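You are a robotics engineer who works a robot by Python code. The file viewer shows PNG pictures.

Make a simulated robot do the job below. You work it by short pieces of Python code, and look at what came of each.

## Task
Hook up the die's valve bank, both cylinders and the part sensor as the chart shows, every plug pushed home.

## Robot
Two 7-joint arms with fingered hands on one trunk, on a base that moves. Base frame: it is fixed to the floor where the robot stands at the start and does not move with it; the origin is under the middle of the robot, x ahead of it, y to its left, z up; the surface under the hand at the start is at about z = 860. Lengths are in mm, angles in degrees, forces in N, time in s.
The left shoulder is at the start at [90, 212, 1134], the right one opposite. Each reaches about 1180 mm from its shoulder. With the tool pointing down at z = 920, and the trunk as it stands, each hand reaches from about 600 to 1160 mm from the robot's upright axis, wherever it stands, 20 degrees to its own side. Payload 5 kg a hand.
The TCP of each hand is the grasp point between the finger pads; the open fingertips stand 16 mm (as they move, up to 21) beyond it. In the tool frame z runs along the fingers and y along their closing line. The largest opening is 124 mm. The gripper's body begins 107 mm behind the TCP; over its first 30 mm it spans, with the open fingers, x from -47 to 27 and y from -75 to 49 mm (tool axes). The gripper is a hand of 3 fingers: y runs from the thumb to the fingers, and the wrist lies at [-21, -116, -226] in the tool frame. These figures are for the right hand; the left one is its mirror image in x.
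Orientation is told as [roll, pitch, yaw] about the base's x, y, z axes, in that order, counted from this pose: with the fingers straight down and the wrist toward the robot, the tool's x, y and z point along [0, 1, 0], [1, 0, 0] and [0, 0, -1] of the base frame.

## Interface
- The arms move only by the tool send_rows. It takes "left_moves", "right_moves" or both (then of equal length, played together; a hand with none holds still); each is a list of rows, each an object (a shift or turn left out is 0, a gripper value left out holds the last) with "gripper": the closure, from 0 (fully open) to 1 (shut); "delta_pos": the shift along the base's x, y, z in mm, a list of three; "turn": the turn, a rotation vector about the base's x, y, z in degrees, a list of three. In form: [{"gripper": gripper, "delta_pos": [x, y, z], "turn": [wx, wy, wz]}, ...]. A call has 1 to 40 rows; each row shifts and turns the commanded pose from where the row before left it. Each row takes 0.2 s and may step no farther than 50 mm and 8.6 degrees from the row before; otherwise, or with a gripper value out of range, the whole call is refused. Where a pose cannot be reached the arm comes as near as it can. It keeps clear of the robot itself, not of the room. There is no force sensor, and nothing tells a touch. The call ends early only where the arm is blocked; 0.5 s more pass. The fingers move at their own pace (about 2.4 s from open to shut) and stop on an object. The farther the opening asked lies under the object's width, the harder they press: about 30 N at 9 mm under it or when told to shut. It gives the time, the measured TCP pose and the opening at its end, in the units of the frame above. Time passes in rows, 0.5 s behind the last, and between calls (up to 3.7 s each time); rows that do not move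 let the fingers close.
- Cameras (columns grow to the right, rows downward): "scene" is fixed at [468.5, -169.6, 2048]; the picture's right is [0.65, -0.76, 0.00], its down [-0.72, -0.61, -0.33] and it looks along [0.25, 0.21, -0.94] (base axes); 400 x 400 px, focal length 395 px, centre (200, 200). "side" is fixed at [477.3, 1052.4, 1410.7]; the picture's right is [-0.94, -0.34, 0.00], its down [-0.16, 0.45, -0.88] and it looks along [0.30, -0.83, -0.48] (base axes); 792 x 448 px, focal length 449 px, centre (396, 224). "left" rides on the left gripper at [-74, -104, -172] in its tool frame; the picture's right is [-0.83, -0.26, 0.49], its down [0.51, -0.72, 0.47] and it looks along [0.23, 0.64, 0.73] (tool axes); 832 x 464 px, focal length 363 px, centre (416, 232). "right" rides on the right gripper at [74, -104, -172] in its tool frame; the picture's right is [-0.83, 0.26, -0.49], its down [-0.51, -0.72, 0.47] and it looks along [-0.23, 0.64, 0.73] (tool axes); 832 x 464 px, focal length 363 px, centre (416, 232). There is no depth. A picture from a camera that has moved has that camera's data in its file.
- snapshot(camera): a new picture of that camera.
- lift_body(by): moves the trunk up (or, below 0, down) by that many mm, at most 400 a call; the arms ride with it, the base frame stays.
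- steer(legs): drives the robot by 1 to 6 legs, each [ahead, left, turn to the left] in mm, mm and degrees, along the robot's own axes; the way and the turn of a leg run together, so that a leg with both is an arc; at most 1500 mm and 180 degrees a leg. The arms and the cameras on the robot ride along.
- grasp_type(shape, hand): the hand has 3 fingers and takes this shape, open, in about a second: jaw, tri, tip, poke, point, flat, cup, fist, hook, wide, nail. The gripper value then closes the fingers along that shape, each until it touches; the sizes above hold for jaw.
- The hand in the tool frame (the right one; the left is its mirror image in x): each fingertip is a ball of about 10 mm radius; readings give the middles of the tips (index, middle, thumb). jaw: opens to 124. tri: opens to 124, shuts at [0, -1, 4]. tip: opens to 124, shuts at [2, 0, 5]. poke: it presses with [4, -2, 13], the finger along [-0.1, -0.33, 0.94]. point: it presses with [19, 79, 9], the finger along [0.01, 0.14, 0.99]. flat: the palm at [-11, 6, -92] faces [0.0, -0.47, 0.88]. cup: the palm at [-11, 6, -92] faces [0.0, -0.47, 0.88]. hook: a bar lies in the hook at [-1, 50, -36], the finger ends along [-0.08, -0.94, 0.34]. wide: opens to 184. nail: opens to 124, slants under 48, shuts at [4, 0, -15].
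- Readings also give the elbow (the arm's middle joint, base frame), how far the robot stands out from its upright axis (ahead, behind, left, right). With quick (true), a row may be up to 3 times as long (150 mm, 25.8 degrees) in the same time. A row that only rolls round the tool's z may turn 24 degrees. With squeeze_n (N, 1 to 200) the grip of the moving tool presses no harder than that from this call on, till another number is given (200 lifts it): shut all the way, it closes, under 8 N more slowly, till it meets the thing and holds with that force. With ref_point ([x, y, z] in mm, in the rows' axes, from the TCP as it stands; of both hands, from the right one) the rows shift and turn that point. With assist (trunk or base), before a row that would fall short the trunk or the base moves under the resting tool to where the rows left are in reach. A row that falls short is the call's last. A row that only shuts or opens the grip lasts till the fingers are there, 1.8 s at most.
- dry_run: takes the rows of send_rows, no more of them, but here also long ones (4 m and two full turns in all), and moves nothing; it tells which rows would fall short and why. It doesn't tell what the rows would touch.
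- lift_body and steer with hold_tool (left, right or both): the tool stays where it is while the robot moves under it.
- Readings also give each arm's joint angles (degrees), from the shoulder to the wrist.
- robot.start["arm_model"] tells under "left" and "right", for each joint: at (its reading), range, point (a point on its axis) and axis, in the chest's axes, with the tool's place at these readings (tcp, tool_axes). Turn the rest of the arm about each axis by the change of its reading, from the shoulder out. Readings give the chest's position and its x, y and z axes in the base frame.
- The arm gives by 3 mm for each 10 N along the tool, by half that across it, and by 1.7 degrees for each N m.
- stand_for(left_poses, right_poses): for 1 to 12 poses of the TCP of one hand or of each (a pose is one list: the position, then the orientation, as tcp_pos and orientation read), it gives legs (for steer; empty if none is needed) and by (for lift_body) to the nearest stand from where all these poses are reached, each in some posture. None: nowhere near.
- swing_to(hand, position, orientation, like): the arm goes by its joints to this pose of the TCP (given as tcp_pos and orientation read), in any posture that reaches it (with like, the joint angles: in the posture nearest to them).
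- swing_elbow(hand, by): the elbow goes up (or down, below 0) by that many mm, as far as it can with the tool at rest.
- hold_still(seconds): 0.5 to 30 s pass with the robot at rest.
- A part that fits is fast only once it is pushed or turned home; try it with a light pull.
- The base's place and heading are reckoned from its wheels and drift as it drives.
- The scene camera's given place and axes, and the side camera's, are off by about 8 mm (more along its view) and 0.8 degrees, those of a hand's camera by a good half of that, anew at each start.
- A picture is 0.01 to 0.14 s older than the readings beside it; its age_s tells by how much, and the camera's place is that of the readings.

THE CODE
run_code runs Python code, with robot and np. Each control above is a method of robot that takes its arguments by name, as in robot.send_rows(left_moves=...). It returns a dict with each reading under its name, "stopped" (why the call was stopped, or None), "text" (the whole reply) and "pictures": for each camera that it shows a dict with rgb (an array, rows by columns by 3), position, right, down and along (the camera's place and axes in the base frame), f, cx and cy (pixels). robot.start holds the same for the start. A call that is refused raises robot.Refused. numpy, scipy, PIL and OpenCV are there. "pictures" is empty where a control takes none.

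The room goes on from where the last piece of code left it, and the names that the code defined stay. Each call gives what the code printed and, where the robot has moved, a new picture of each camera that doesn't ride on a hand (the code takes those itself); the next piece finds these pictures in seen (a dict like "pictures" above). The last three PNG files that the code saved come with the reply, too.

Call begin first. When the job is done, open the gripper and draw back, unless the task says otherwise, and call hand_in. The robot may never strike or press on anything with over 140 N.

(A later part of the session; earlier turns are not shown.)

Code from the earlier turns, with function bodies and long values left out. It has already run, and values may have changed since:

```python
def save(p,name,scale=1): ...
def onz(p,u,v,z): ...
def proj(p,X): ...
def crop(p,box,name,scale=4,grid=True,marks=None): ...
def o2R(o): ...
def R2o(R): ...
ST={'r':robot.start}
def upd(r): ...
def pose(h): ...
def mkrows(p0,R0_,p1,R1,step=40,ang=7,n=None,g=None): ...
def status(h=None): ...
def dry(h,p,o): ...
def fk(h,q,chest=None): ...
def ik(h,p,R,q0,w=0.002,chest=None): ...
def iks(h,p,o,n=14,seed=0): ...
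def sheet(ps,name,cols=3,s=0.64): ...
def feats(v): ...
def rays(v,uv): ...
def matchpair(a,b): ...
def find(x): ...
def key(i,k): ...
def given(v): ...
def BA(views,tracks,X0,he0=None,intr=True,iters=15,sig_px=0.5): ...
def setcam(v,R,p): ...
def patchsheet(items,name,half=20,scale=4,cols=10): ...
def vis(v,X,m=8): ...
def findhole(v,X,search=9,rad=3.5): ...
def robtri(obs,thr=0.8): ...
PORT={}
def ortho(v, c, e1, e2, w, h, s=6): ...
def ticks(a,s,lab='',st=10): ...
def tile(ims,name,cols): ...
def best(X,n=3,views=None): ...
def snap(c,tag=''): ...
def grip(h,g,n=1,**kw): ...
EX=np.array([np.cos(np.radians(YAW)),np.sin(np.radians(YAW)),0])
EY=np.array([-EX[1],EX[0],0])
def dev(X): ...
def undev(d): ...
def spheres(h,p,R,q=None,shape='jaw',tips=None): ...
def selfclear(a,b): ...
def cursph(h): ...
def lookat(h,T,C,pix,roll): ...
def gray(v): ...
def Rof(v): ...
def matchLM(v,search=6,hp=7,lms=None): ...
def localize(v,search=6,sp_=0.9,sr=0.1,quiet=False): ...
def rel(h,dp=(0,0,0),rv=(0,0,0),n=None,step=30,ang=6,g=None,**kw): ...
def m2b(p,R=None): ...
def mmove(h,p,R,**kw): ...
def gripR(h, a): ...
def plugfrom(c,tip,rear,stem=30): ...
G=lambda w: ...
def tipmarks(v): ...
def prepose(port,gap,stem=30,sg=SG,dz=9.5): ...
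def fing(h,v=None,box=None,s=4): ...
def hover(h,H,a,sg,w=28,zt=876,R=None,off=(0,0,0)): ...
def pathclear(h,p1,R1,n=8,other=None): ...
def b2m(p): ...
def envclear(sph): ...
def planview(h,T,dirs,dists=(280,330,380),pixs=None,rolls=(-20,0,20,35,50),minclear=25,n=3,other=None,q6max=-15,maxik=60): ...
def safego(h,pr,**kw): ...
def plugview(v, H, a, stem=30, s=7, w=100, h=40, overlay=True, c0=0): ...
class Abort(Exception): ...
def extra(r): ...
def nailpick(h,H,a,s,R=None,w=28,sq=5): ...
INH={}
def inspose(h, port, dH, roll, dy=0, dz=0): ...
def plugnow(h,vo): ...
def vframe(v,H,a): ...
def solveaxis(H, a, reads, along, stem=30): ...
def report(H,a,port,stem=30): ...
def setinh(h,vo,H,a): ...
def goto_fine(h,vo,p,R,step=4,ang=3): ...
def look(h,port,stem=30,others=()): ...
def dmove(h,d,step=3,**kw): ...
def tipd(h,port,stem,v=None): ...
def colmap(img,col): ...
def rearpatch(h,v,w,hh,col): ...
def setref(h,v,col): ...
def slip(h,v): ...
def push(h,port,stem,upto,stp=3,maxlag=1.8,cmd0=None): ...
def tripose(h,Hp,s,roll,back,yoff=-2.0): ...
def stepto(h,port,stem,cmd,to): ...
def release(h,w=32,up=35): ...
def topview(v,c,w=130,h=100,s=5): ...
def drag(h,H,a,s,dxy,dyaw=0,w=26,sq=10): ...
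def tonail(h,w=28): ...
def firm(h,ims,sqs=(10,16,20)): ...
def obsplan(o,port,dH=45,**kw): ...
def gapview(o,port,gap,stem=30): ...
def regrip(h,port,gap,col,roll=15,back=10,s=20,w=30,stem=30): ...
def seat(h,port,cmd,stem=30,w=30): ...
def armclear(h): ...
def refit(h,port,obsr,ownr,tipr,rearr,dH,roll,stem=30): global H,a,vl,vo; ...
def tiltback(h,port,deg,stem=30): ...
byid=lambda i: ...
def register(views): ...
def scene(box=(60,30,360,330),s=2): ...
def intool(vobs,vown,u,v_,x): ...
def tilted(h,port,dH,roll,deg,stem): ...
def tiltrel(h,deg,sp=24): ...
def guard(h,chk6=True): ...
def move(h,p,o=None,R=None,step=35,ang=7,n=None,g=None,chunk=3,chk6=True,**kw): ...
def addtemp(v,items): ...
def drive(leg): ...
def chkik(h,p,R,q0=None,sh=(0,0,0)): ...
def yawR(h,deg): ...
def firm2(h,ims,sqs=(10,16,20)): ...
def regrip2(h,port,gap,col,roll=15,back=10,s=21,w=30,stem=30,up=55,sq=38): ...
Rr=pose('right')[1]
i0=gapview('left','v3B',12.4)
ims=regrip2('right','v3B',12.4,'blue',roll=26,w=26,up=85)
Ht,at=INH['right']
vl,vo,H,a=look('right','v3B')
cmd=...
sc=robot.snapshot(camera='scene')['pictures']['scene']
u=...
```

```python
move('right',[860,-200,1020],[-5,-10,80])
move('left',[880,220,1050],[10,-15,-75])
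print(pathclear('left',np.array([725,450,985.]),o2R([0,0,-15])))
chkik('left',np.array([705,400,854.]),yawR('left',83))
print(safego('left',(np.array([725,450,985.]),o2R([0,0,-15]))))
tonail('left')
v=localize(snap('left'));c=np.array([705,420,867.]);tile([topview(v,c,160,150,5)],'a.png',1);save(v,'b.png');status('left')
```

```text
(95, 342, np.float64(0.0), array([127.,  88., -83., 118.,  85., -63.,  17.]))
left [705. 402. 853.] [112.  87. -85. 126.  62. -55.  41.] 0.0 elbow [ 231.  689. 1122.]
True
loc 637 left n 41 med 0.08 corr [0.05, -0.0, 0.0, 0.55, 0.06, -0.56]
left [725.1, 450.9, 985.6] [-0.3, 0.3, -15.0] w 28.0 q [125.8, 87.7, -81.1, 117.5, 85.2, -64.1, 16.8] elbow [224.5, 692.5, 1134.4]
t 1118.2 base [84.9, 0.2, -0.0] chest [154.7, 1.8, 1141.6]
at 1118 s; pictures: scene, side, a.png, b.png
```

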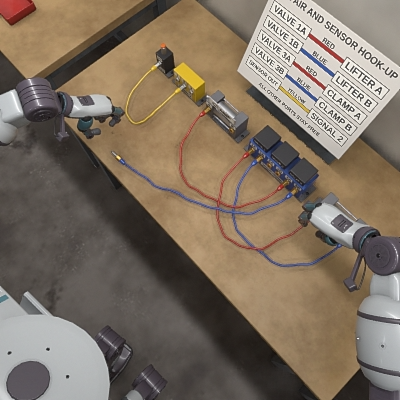

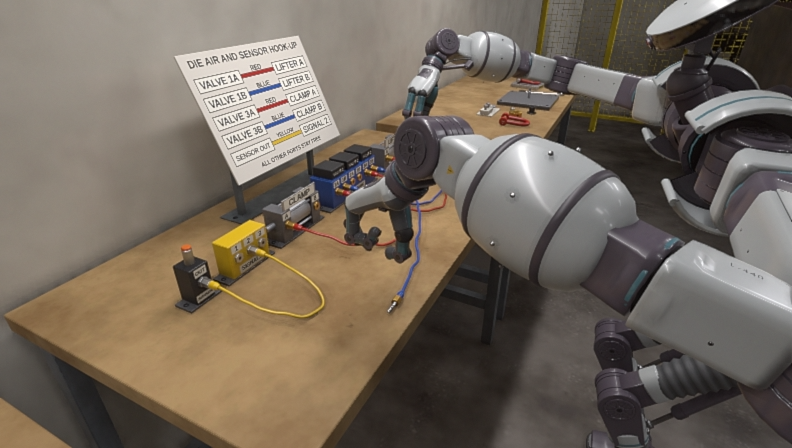

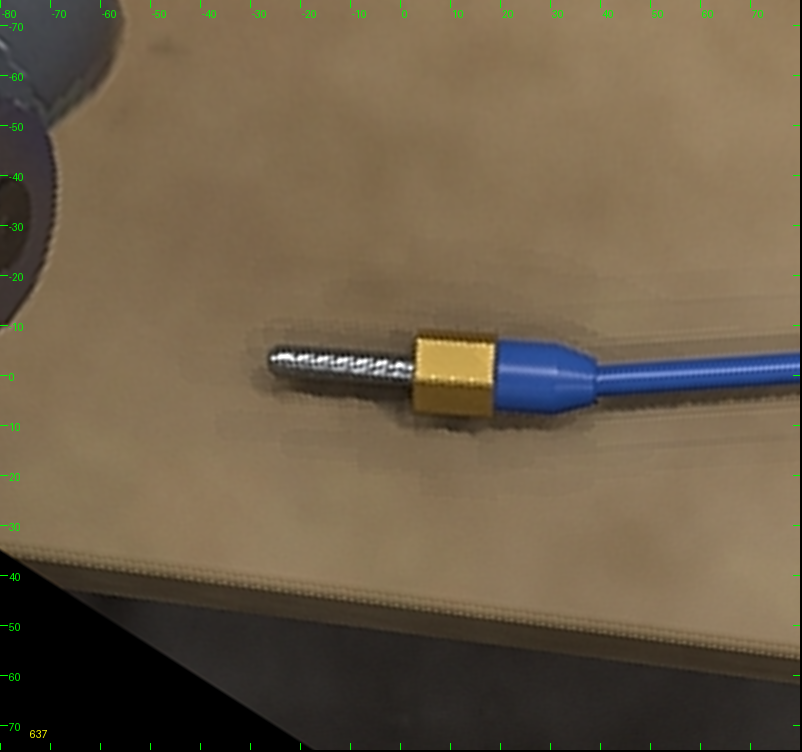

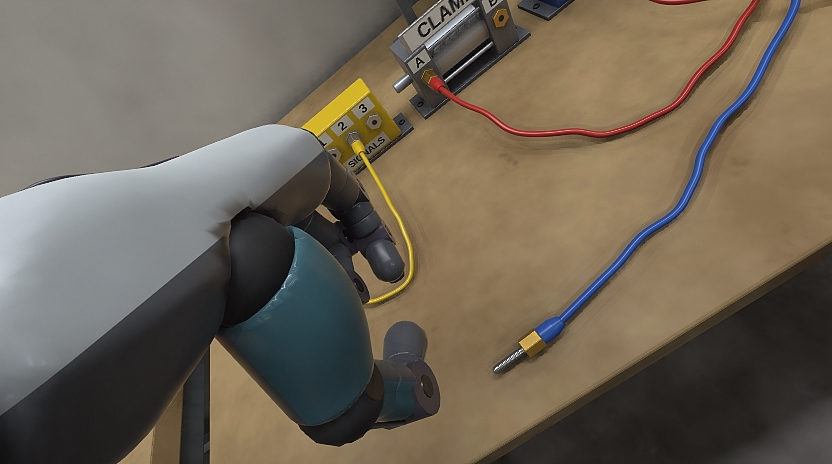

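```python
H,a=plugfrom(c,(-26.7,-2.9),(39.3,1.1))
ims=nailpick('left',H,a,21.3);firm2('left',ims);status('left')
```

```text
len 66.1 H [706.1 416.7 867. ] dir 86.5
loc 638 left n 60 med 0.08 corr [-0.03, 0.03, -0.03, 1.61, 0.43, -0.89]
hover [ 0.6  0.6 21.3] [-0.  -0.2  0.3] 28.0
last [-1.1 -0.1 -6.1]
 t 1122.1 tcp [706.5 399.4 854.7] read [705.0, 401.0, 854.5] w 28.7 [[-4.1, 24.4, -15.0], [12.5, -3.9, -57.5], [-3.1, -25.2, -15.8]]
 t 1123.0 tcp [706.7 399.7 855.2] read [705.3, 401.2, 854.8] w 14.6 [[-5.8, 15.6, -14.1], [12.5, -3.9, -57.5], [-2.5, -19.0, -15.5]]
 t 1124.1 tcp [705.2 399.7 867.1] read [704.5, 400.9, 866.4] w 10.0 [[-6.5, 14.4, -14.0], [12.8, -4.7, -68.3], [-2.4, -18.2, -16.6]]
10 7.0 [[-6.4, 11.8, -14.0], [13.7, -2.6, -69.8], [-2.8, -16.3, -15.3]]
16 5.9 [[-6.4, 11.8, -14.0], [13.1, -4.0, -70.6], [-2.8, -16.3, -15.3]]
20 5.1 [[-6.8, 12.0, -14.5], [13.1, -4.0, -70.6], [-3.9, -15.9, -16.8]]
 t 1129.1 tcp [705.1 399.8 867.2] read [704.5, 400.9, 866.3] w 5.1 [[-6.8, 12.0, -14.5], [13.1, -4.0, -70.6], [-3.9, -15.9, -16.8]]
left [704.5, 400.9, 866.3] [-0.1, -0.2, -3.3] w 5.1 q [114.0, 87.0, -85.1, 127.7, 60.6, -57.9, 46.0] elbow [232.7, 691.4, 1122.1]
t 1129.1 base [84.9, 0.2, -0.0] chest [154.7, 1.8, 1141.6]
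at 1129 s; pictures: scene, side, a.png
```

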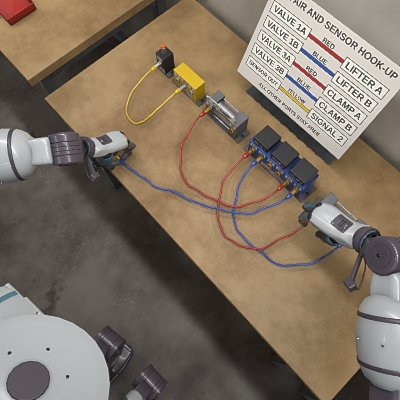

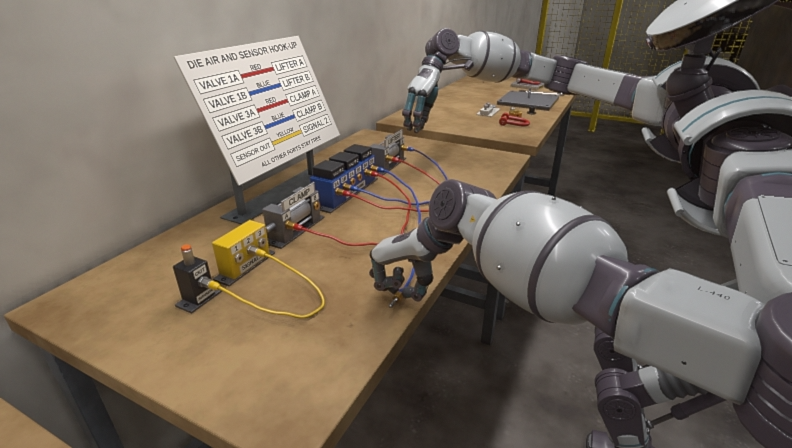

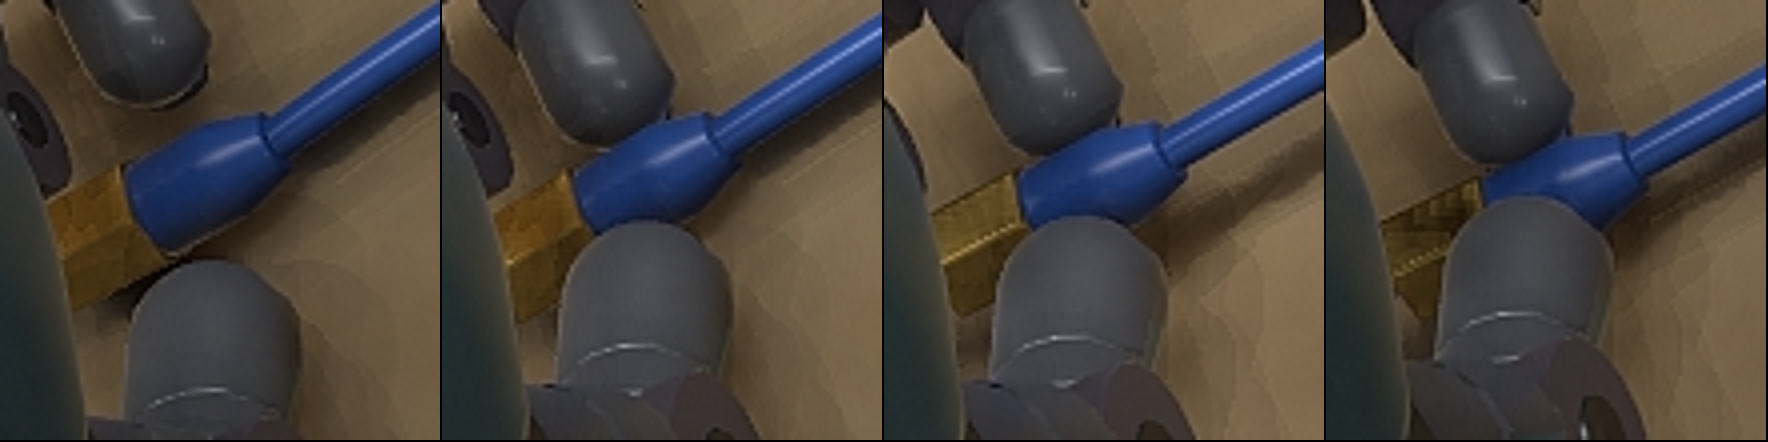

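```python
INH['left']=(np.array([16.5,-1.8,-10.8]),np.array([0.983,0,-0.18]))
mmove('left',np.array([714,392,898.]),yawR('left',82),step=9,ang=4.5)
mmove('left',np.array([775,345,915.]),yawR('left',62),step=9,ang=4.5)
i1=fing('left')
mmove('left',np.array([845,265,922.]),yawR('left',35),step=9,ang=4.5)
i2=fing('left');tile([i1,i2],'a.png',2);status('left')
for roll in (18,22):
    chkik('left',*inspose('left','cB',12,roll),[117,44,-76,80,140,-45,-76])
```

```text
t 1133.5 tcp [776.1 344.3 913.7] read [775.6, 345.3, 913.5] w 5.0 [[-6.8, 12.0, -14.5], [13.1, -4.0, -70.6], [-3.9, -15.9, -16.8]]
 t 1137.1 tcp [845.5 266.7 921.4] read [845.6, 268.5, 920.1] w 4.6 [[-6.5, 11.4, -13.9], [13.1, -4.0, -70.6], [-3.6, -15.5, -14.6]]
left [845.6, 268.5, 920.1] [0.1, 0.0, -55.0] w 4.6 q [115.6, 61.7, -77.7, 100.2, 98.6, -60.4, -19.6] elbow [428.6, 617.3, 1105.8]
t 1137.1 base [84.9, 0.2, -0.0] chest [155.2, 1.7, 1145.3]
left [966. 181. 902.] [118.  28. -84.  39. 140. -94. -83.] 0.0 elbow [ 611.  403. 1093.]
left [966. 180. 902.] [117.  27. -82.  37. 142. -95. -84.] 0.0 elbow [ 611.  401. 1084.]
at 1137 s; pictures: scene, side, a.png
```

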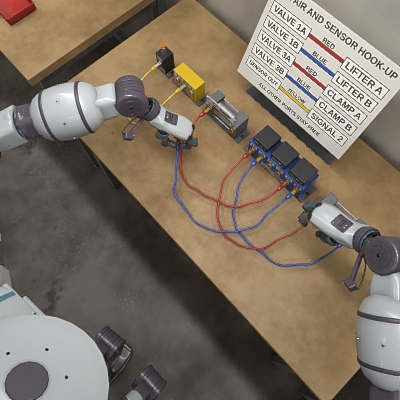

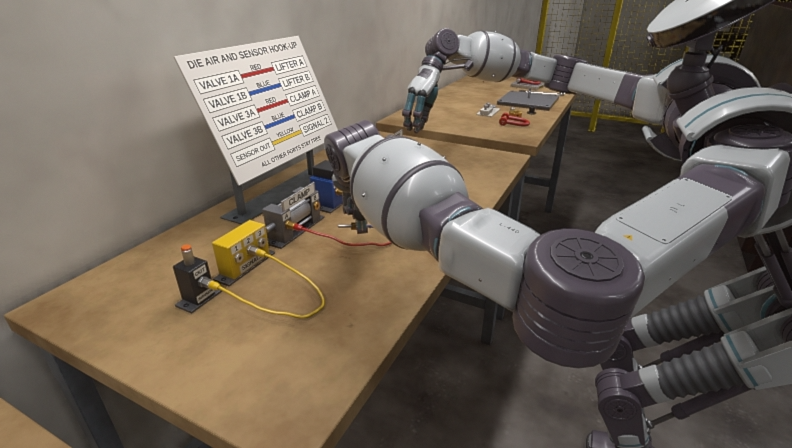

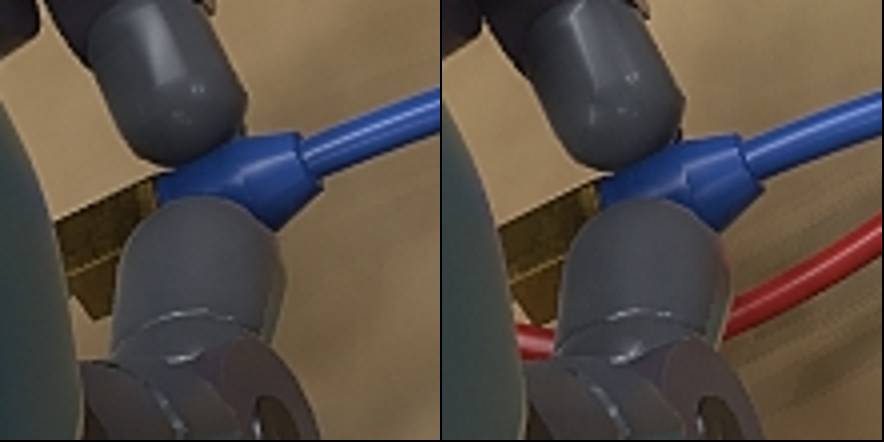

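```python
mmove('left',np.array([880,212,922.]),yawR('left',10),step=9,ang=4.5)
p,R=inspose('left','cB',85,22)
mmove('left',p+[0,0,8],R,step=8,ang=4)
mmove('left',*inspose('left','cB',52,22),step=8,ang=4)
fing('left');status('left');print(armclear('left'))
grip('right',G(20),1)
c1=obsplan('right','cB',dirs=[(65,35),(70,35),(70,30),(65,30),(75,35)],dists=(330,360),n=6)
```

```text
elbow raised left [ 555.6  486.7 1043.7] -> [554.6, 497.7, 1102.5]
 t 1146.4 tcp [926.1 183.9 903.7] read [926.8, 186.3, 904.1] w 4.5 [[-8.2, 12.4, -13.5], [13.1, -4.0, -70.6], [-3.6, -15.5, -14.6]]
left [926.8, 186.3, 904.1] [-10.4, -21.8, -97.7] w 4.5 q [116.0, 35.1, -81.9, 52.6, 142.3, -89.5, -79.8] elbow [578.0, 459.0, 1075.5]
t 1146.4 base [84.9, 0.2, -0.0] chest [153.6, 2.7, 1140.4]
[35, 99, 84, 18, 134, 34, 125, 98, 55, 250]
0 (65, 35, 360, (501, 80), 0) [881. -24. 923.] [ 3. 13. 70.] [126.  31. -88.  85. 101. -70. -17.] [ 28. 110.] path (28, 110, np.float64(0.0))
1 (65, 35, 360, (501, 80), 10) [901. -29. 932.] [-5. 15. 74.] [127.  30. -88.  85.  96. -71. -22.] [ 33. 110.] path (33, 110, np.float64(0.0))
2 (70, 35, 360, (501, 80), 0) [900. -30. 923.] [ 3. 13. 75.] [125.  30. -88.  80. 103. -72. -25.] [ 26. 112.] path (26, 112, np.float64(0.0))
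3 (65, 35, 360, (271, 200), 20) [ 967.   16. 1014.] [-12. -21.  60.] [117.  37. -74.  93.  78. -44.  -5.] [ 27. 108.] path (27, 108, np.float64(0.0))
4 (65, 35, 360, (271, 200), 30) [ 970.   26. 1029.] [-21. -20.  69.] [118.  36. -74.  93.  78. -43. -14.] [ 40. 100.] path (40, 100, np.float64(0.0))
5 (75, 35, 360, (271, 200), 30) [ 997.   31. 1029.] [-21. -20.  79.] [121.  33. -77.  83. 100. -42. -39.] [ 40. 100.] path (38, 100, np.float64(0.0))
at 1147 s; pictures: scene, side
```

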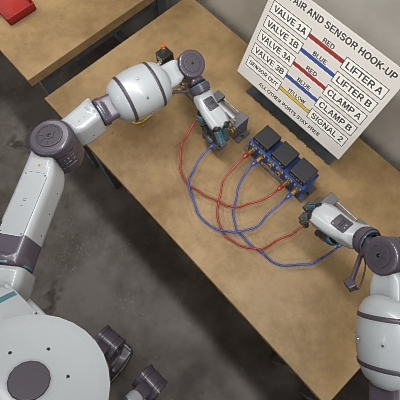

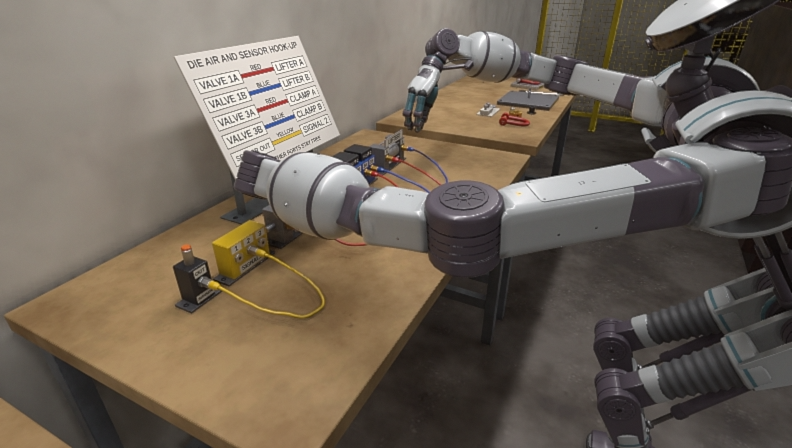

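```python
p,R=c1[4]
print(safego('right',(p+[8,-10,5],R)))
vl,vo,H,a=look('left','cB');save(vl,'b.png');status()
```

```text
True
loc 647 right n 123 med 0.2 corr [0.05, 0.1, -0.0, -0.08, 0.75, -0.99]
loc 648 left n 35 med 0.41 corr [0.16, -0.0, -0.04, 1.27, -0.53, 0.09]
tip rel. port (d,left,up) [-22.48, 0.41, 0.18] yaw 0.2 pitch-up -0.0
w 4.2
left [925.3, 185.6, 901.8] [-10.4, -22.0, -97.0] w 4.2 q [115.4, 35.3, -82.5, 52.7, 142.7, -88.6, -80.3] elbow [577.0, 458.4, 1076.9]
right [978.1, 16.0, 1034.7] [-21.2, -20.1, 69.5] w 20.4 q [122.2, 37.0, -80.4, 91.8, 82.9, -38.5, -15.8] elbow [572.9, -470.0, 1133.7]
t 1150.5 base [84.9, 0.3, -0.0] chest [153.7, 2.9, 1146.1]
at 1151 s; pictures: scene, side, a.png, b.png
```

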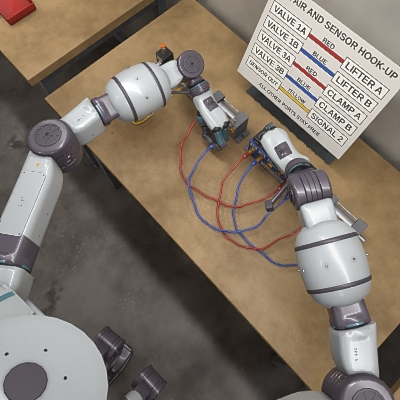

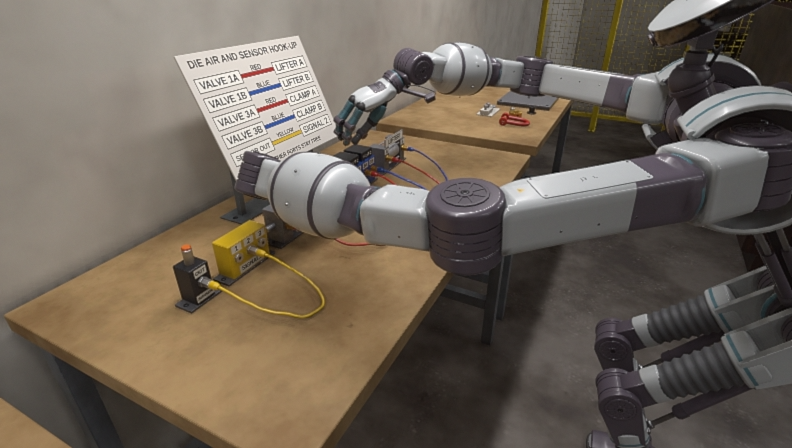

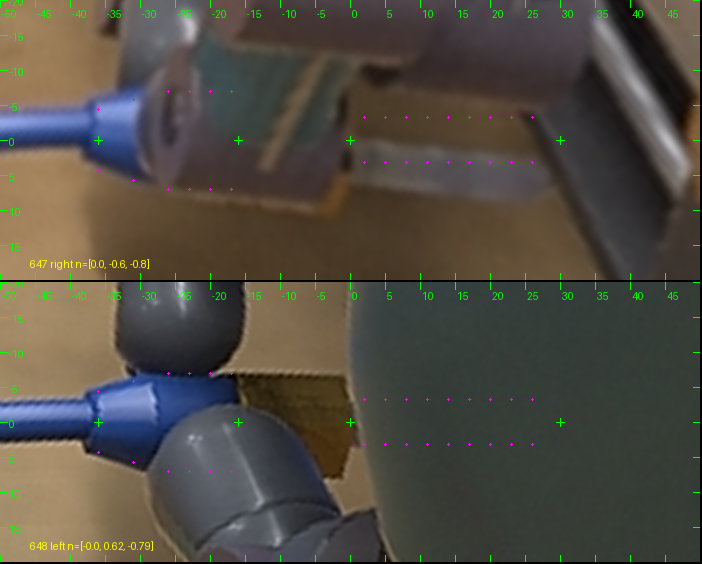

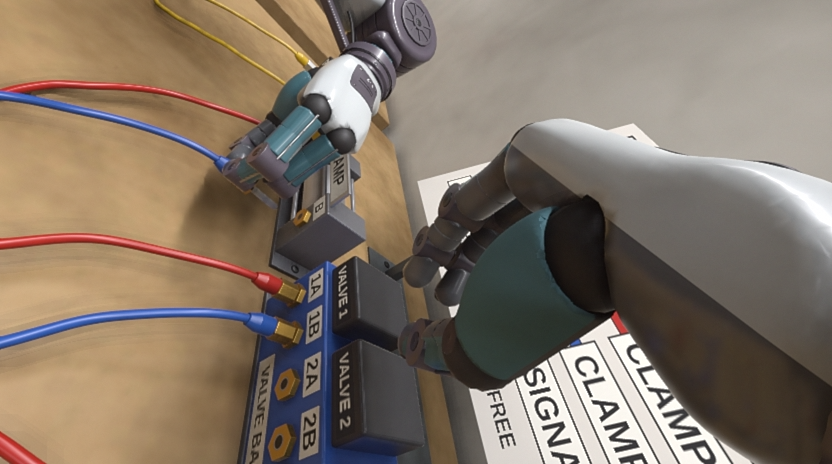

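```python
refit('left','cB',[(-37.5,-1.3),(2,3.0),(26,5.7)],[(-37.6,-0.3),(-3,0.55)],(28.8,6.0),(-37.6,-0.3),40,22)
status('left');print(armclear('left'))
```

```text
along [-0.8 -1.7]
tip rel. port (d,left,up) [-24.17, -3.36, -4.42] yaw -3.7 pitch-up -4.9
in hand [15.44, -1.0, -8.04] [0.997, 0.033, -0.076]
loc 649 right n 127 med 0.2 corr [-0.04, 0.05, -0.02, 0.12, 0.6, -1.31]
loc 650 left n 45 med 0.32 corr [0.11, -0.02, 0.0, 0.74, -0.41, -0.2]
tip rel. port (d,left,up) [-10.01, -0.16, 0.24] yaw -0.3 pitch-up 0.1
w 4.2
left [939.9, 184.2, 903.9] [-5.0, -22.2, -95.7] w 4.2 q [114.7, 37.0, -81.0, 55.6, 141.3, -82.8, -81.5] elbow [567.4, 471.7, 1080.4]
t 1151.8 base [84.9, 0.2, -0.0] chest [153.5, 2.5, 1146.1]
[40, 105, 90, 23, 139, 37, 126, 108, 64, 256]
at 1152 s; pictures: scene, side, a.png
```

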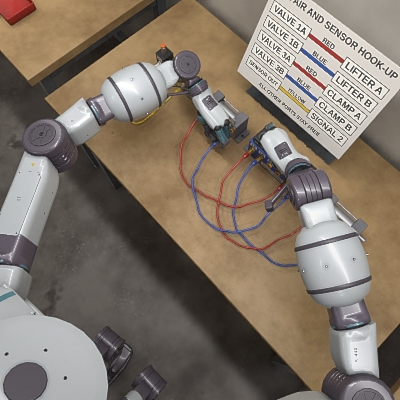

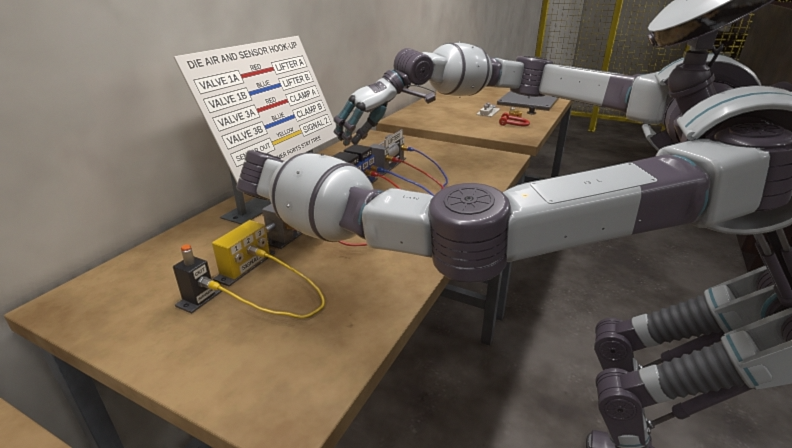

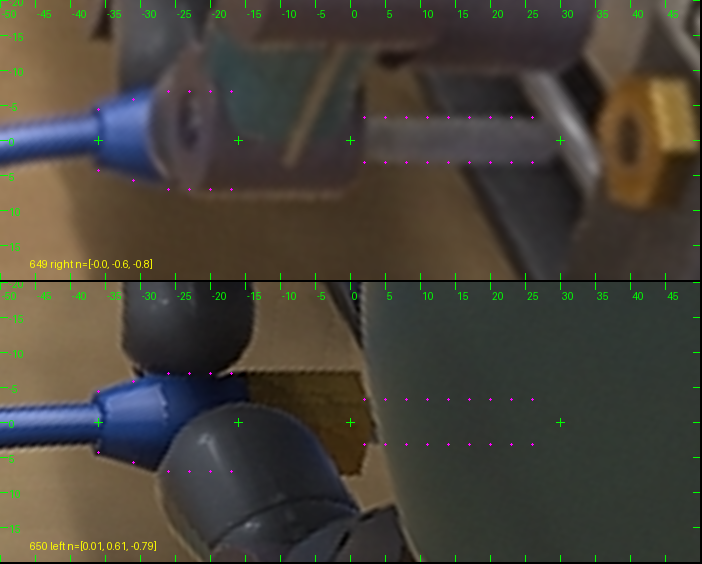

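```python
setref('left',vo,'blue')
dmove('left',[7,0.1,-0.3])
t,v=tipd('left','cB',30);print(t)
if np.hypot(t[1],t[2])>0.7:
    dmove('left',[0,-t[1],-t[2]]);t,v=tipd('left','cB',30);print(t)
cmd=push('left','cB',30,14,stp=2.5,maxlag=3.2)
vl,vo,H,a=look('left','cB');u=proj(vl,PORT['cB'])
crop(vl,(int(u[0])-110,int(u[1])-140,int(u[0])+110,int(u[1])+50),'b.png',4,False)
```

```text
[-2.8 -0.1  0.4]
cmd -0.4 hand [-0.5, 0.7, 0.3] slip [-0.4, -0.2] plug -0.9 w 4.2
cmd 2.1 hand [0.9, 0.5, 0.2] slip [-0.4, -0.2] plug 0.5 w 4.2
cmd 4.6 hand [4.0, 0.2, 0.5] slip [-0.4, -0.1] plug 3.6 w 4.2
cmd 7.1 hand [6.8, -0.0, 0.3] slip [-0.4, -0.2] plug 6.4 w 4.3
cmd 9.6 hand [8.8, -0.4, 0.5] slip [-1.2, -0.5] plug 7.6 w 4.8
cmd 12.1 hand [11.7, -0.5, 0.6] slip [-1.6, -0.5] plug 10.1 w 4.7
cmd 14.0 hand [12.6, -0.5, 0.6] slip [-1.6, -0.5] plug 11.0 w 4.5
loc 660 right n 108 med 0.18 corr [0.0, 0.05, 0.03, 0.19, 0.32, -1.35]
loc 661 left n 49 med 0.44 corr [0.06, 0.02, 0.01, -0.06, -0.1, -0.55]
tip rel. port (d,left,up) [12.6, -0.51, 0.63] yaw -0.4 pitch-up 0.1
w 4.5
at 1158 s; pictures: scene, side, a.png, b.png
```

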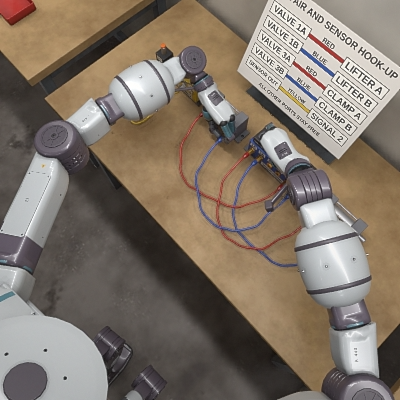

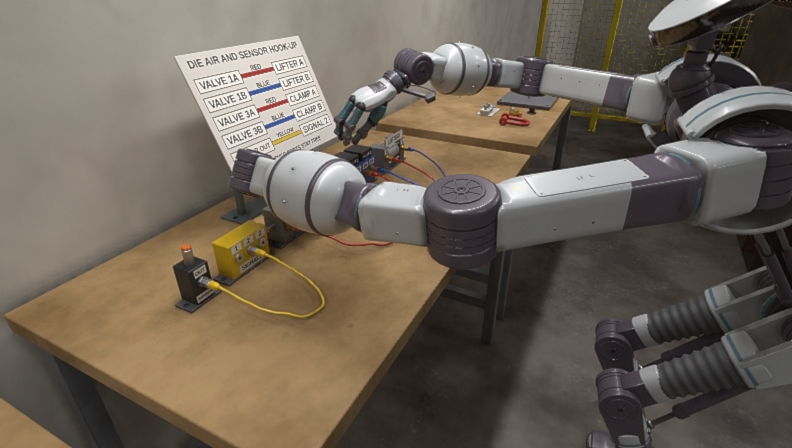

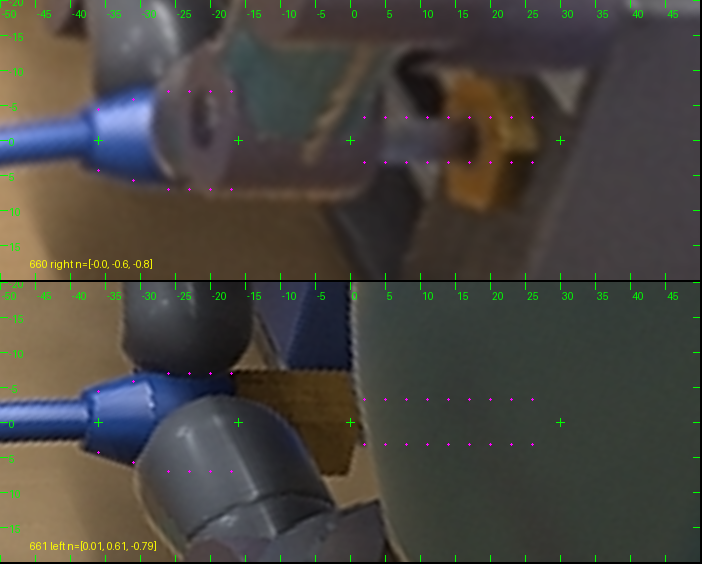

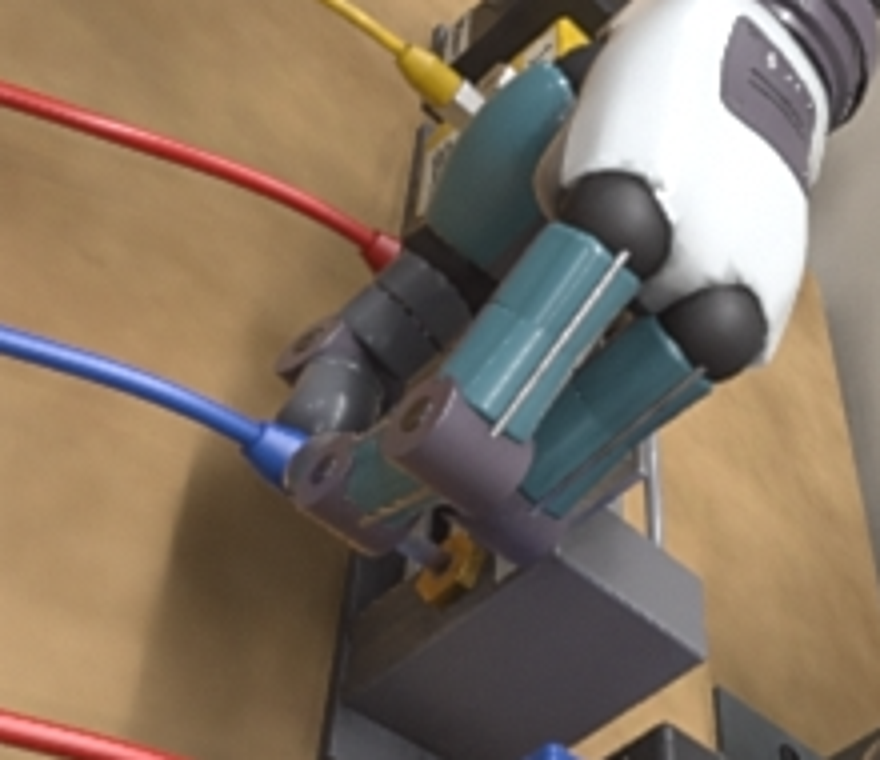

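```python
Ht,at=INH['left'];INH['left']=(Ht-at*1.6,at)
tiltback('left','cB',4)
vo=localize(snap('left'));setref('left',vo,'blue')
cmd=push('left','cB',30,18,stp=2,maxlag=3.8)
vl,vo,H,a=look('left','cB');u=proj(vl,PORT['cB'])
crop(vl,(int(u[0])-110,int(u[1])-140,int(u[0])+110,int(u[1])+50),'b.png',4,False)
```

```text
loc 663 left n 46 med 0.4 corr [0.04, 0.02, 0.02, 0.35, 0.35, 0.04]
cmd 13.9 hand [13.8, -0.1, -0.0] slip [0.4, -0.5] plug 14.2 w 4.0
cmd 15.9 hand [15.1, -0.3, 0.6] slip [1.5, -0.4] plug 16.6 w 3.9
cmd 17.9 hand [15.9, -0.7, 0.2] slip [1.5, -0.5] plug 17.4 w 4.0
cmd 18.0 hand [16.0, -0.4, 0.2] slip [1.5, -0.4] plug 17.5 w 4.0
loc 669 right n 109 med 0.17 corr [0.0, 0.03, 0.03, 0.52, 0.27, -0.65]
loc 670 left n 50 med 0.4 corr [0.04, 0.07, 0.04, 0.34, 0.06, 0.19]
tip rel. port (d,left,up) [16.2, -0.62, 0.16] yaw -0.1 pitch-up 0.0
w 4.0
at 1161 s; pictures: scene, side, a.png, b.png
```

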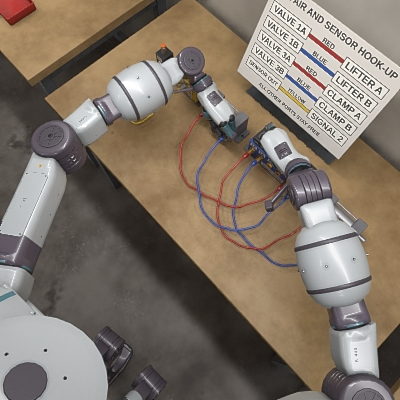

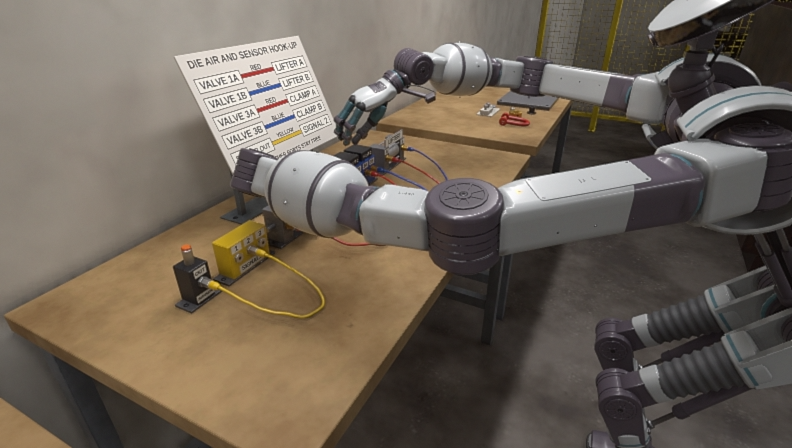

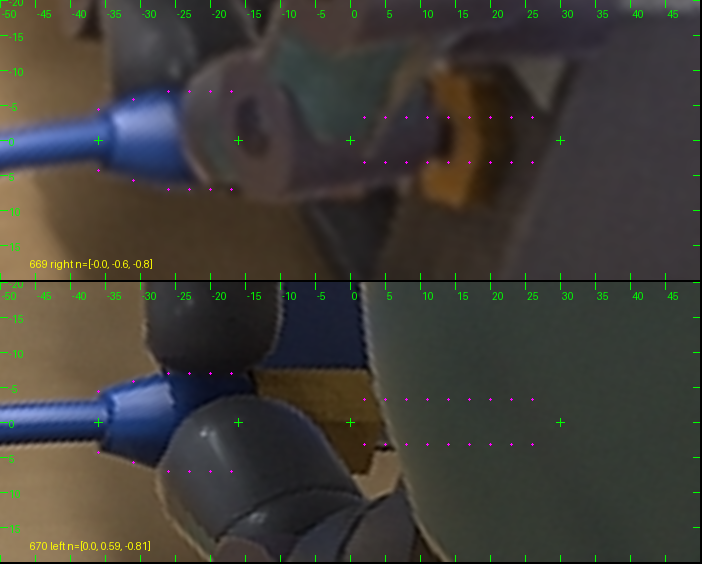

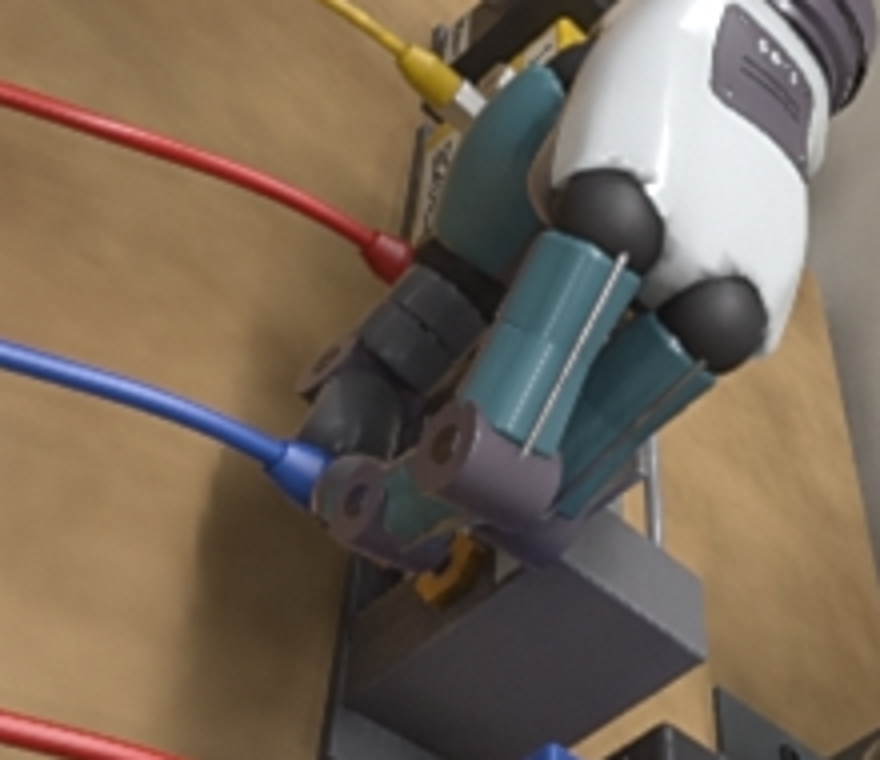

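```python
dmove('left',[-2,0,0]); grip('left',G(30),2); dmove('left',[-6,0,0]); Rr=pose('left')[1]; rel('left',-Rr[:,2]*40-EX*12,n=4)
tile([gapview('right','cB',13)],'a.png',1);status()
```

```text
loc 671 right n 120 med 0.19 corr [-0.01, 0.04, 0.02, -0.0, 0.25, -0.94]
left [951.7, 198.7, 941.6] [-0.6, -22.2, -97.0] w 30.5 q [116.7, 38.1, -78.9, 55.8, 140.3, -83.3, -82.4] elbow [567.4, 479.5, 1092.3]
right [977.8, 16.3, 1034.4] [-21.2, -20.4, 69.5] w 20.4 q [122.3, 37.1, -80.3, 91.9, 82.9, -38.5, -15.8] elbow [575.2, -470.3, 1128.9]
t 1165.4 base [84.9, 0.2, -0.0] chest [153.3, 2.1, 1144.9]
at 1165 s; pictures: scene, side, a.png
```

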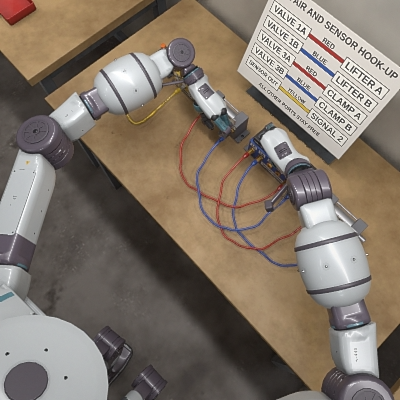

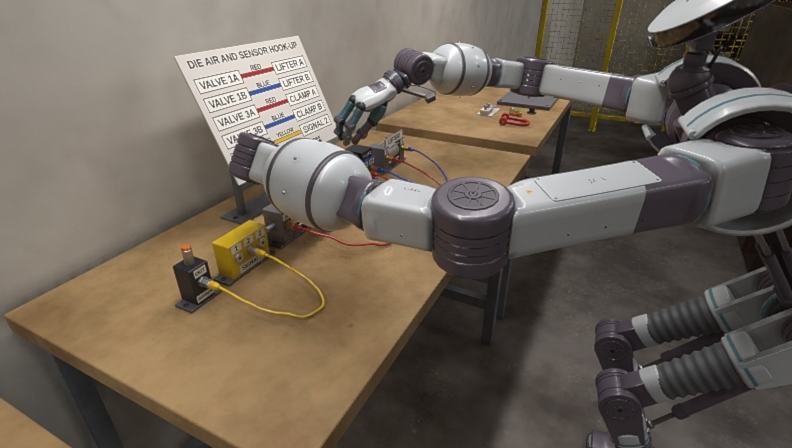

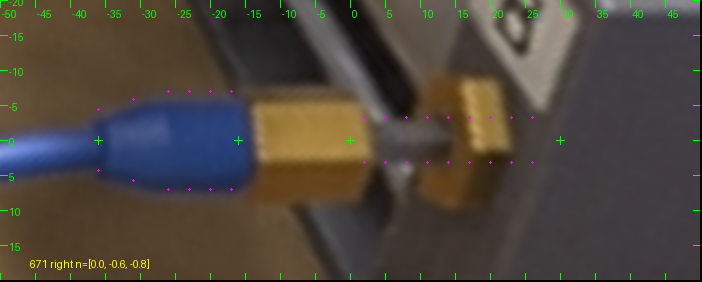

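```python
ims=regrip2('left','cB',13.0,'blue',roll=15,w=30,up=65,s=22)
tile(ims,'a.png',1);status()
```

```text
loc 675 left n 39 med 0.24 corr [0.02, 0.08, 0.08, 0.33, -1.04, 0.26]
tip rel. port (d,left,up) [17.29, -0.62, -1.16] yaw -0.1 pitch-up -0.3
loc 676 left n 34 med 0.32 corr [0.03, 0.04, 0.07, 0.39, -1.02, 0.18]
tip rel. port (d,left,up) [17.16, -0.68, -1.05] yaw -0.1 pitch-up -0.2
9.5 [[-12.4, 9.6, 4.3], [13.0, 12.7, 3.9], [0.0, -17.3, 3.6]]
left [961.3, 185.1, 912.0] [9.8, -15.2, -97.5] w 9.5 q [115.5, 41.5, -80.0, 66.4, 132.0, -70.2, -83.7] elbow [549.9, 500.8, 1092.0]
right [978.0, 16.3, 1034.2] [-21.2, -20.4, 69.5] w 20.4 q [122.3, 37.1, -81.0, 91.9, 83.0, -37.8, -15.7] elbow [574.2, -471.0, 1136.7]
t 1176.1 base [84.9, 0.2, -0.0] chest [153.7, 0.8, 1148.1]
at 1176 s; pictures: scene, side, a.png
```

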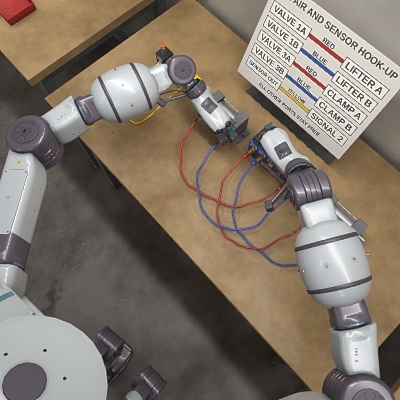

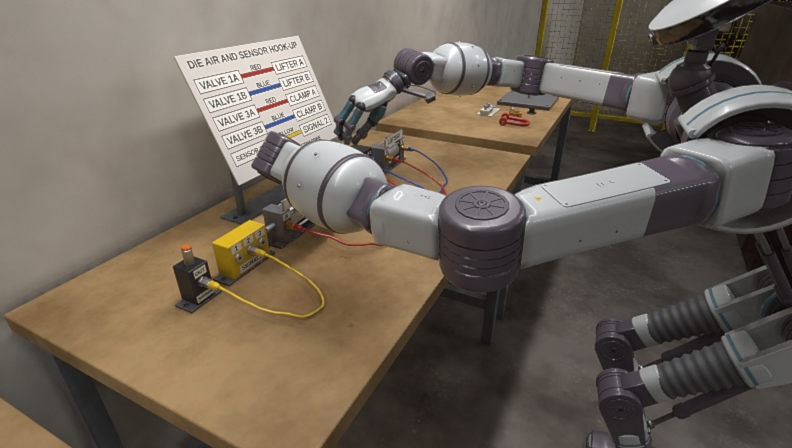

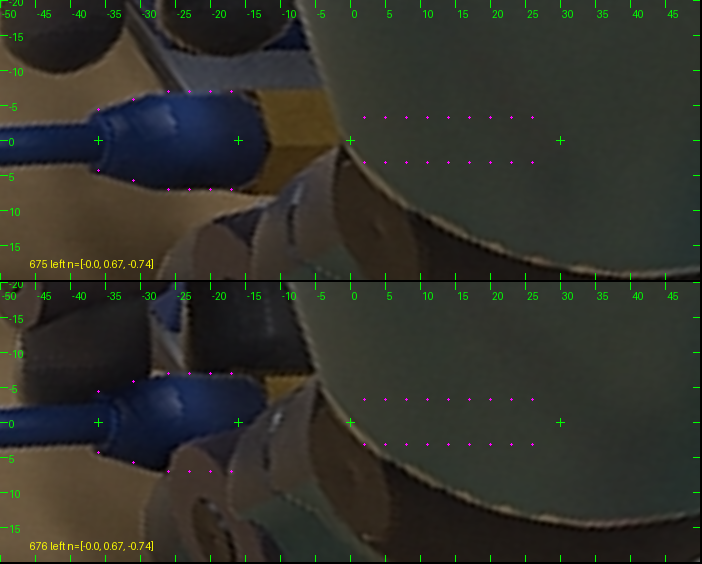

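```python
cmd=push('left','cB',30,38,stp=2,maxlag=9)
vl,vo,H,a=look('left','cB')
```

```text
cmd 19.3 hand [17.9, -1.1, -1.0] slip [-0.2, -0.5] plug 17.7 w 9.4
cmd 21.3 hand [19.1, -1.1, -0.6] slip [-1.0, -0.1] plug 18.1 w 7.2
cmd 23.3 hand [20.5, -1.4, -0.8] slip [-1.5, -0.1] plug 19.0 w 7.1
cmd 25.3 hand [21.5, -1.4, -0.7] slip [-1.6, -0.2] plug 19.9 w 7.1
cmd 27.3 hand [24.7, -1.4, -0.8] slip [-1.6, -0.1] plug 23.0 w 7.1
cmd 29.3 hand [27.2, -1.4, -0.4] slip [-1.5, -0.2] plug 25.7 w 7.6
cmd 31.3 hand [28.8, -1.2, -0.2] slip [-1.5, -0.2] plug 27.3 w 7.6
cmd 33.3 hand [30.3, -1.2, -0.5] slip [-1.6, -0.2] plug 28.7 w 7.6
cmd 35.3 hand [31.4, -1.3, -0.4] slip [-1.6, -0.2] plug 29.8 w 7.6
cmd 37.3 hand [31.8, -1.3, -0.4] slip [-2.0, -0.1] plug 29.8 w 7.6
cmd 38.0 hand [31.9, -1.2, -0.1] slip [-2.2, -0.1] plug 29.7 w 6.7
loc 689 right n 106 med 0.17 corr [0.09, 0.04, -0.01, 0.22, 0.29, -0.22]
loc 690 left n 53 med 0.28 corr [0.09, 0.06, -0.03, -0.12, -0.47, -0.29]
tip rel. port (d,left,up) [31.88, -1.21, -0.14] yaw -0.5 pitch-up -0.5
w 6.7
at 1184 s; pictures: scene, side, a.png
```

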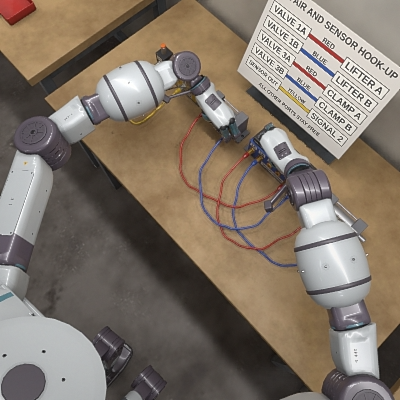

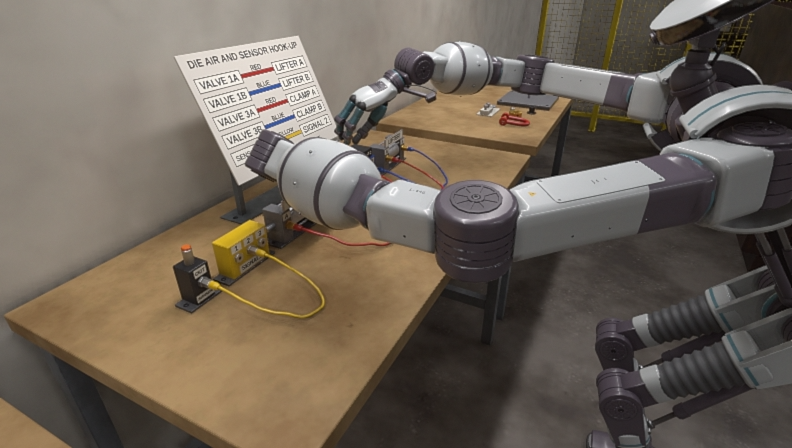

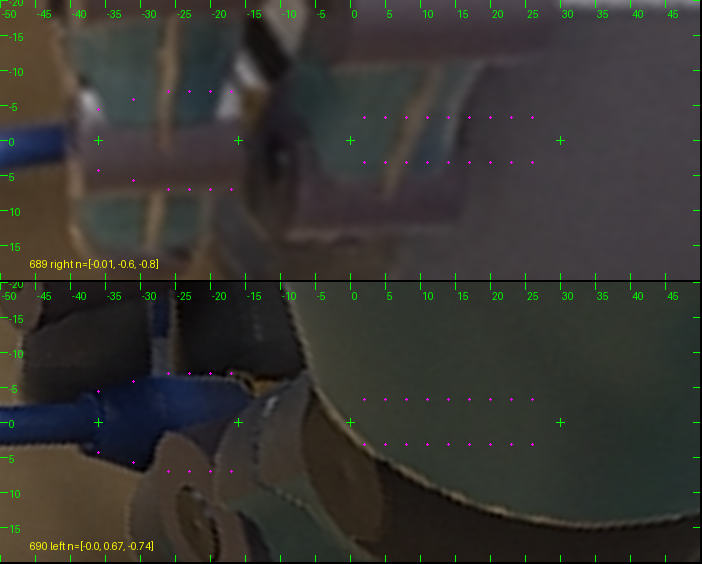

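```python
for to in (28.3,37.8,31.6): cmd=stepto('left','cB',30,cmd,to)
release('left',30,45)
dmove('left',[-35,20,40],step=12)
v=localize(snap('right'))
tile([plugview(v,PORT[k],EX,30,overlay=True)[0] for k in ('cB','cA','v1A','v1B')],'a.png',2);status()
save(v,'b.png')
```

```text
cmd 28.3 hand [30.1, -0.7, -0.8] slip [-0.2, 0.4] plug 29.8 w 6.1
cmd 37.8 hand [31.5, -1.2, -0.6] slip [-1.8, 0.4] plug 29.7 w 6.1
cmd 31.6 hand [30.7, -1.0, -0.4] slip [-1.0, 0.5] plug 29.7 w 6.1
loc 694 right n 118 med 0.2 corr [-0.03, 0.05, -0.03, 0.58, 0.3, -0.26]
left [932.2, 220.7, 996.0] [9.9, -15.2, -97.3] w 31.0 q [120.9, 47.1, -79.4, 71.8, 133.4, -74.0, -79.0] elbow [519.5, 542.0, 1126.9]
right [976.3, 16.4, 1033.2] [-21.2, -20.4, 69.5] w 20.4 q [122.4, 37.1, -81.0, 91.9, 82.9, -37.8, -15.7] elbow [571.4, -470.4, 1133.3]
t 1193.1 base [84.9, 0.2, -0.0] chest [153.8, 1.9, 1148.3]
at 1193 s; pictures: scene, side, a.png, b.png
```

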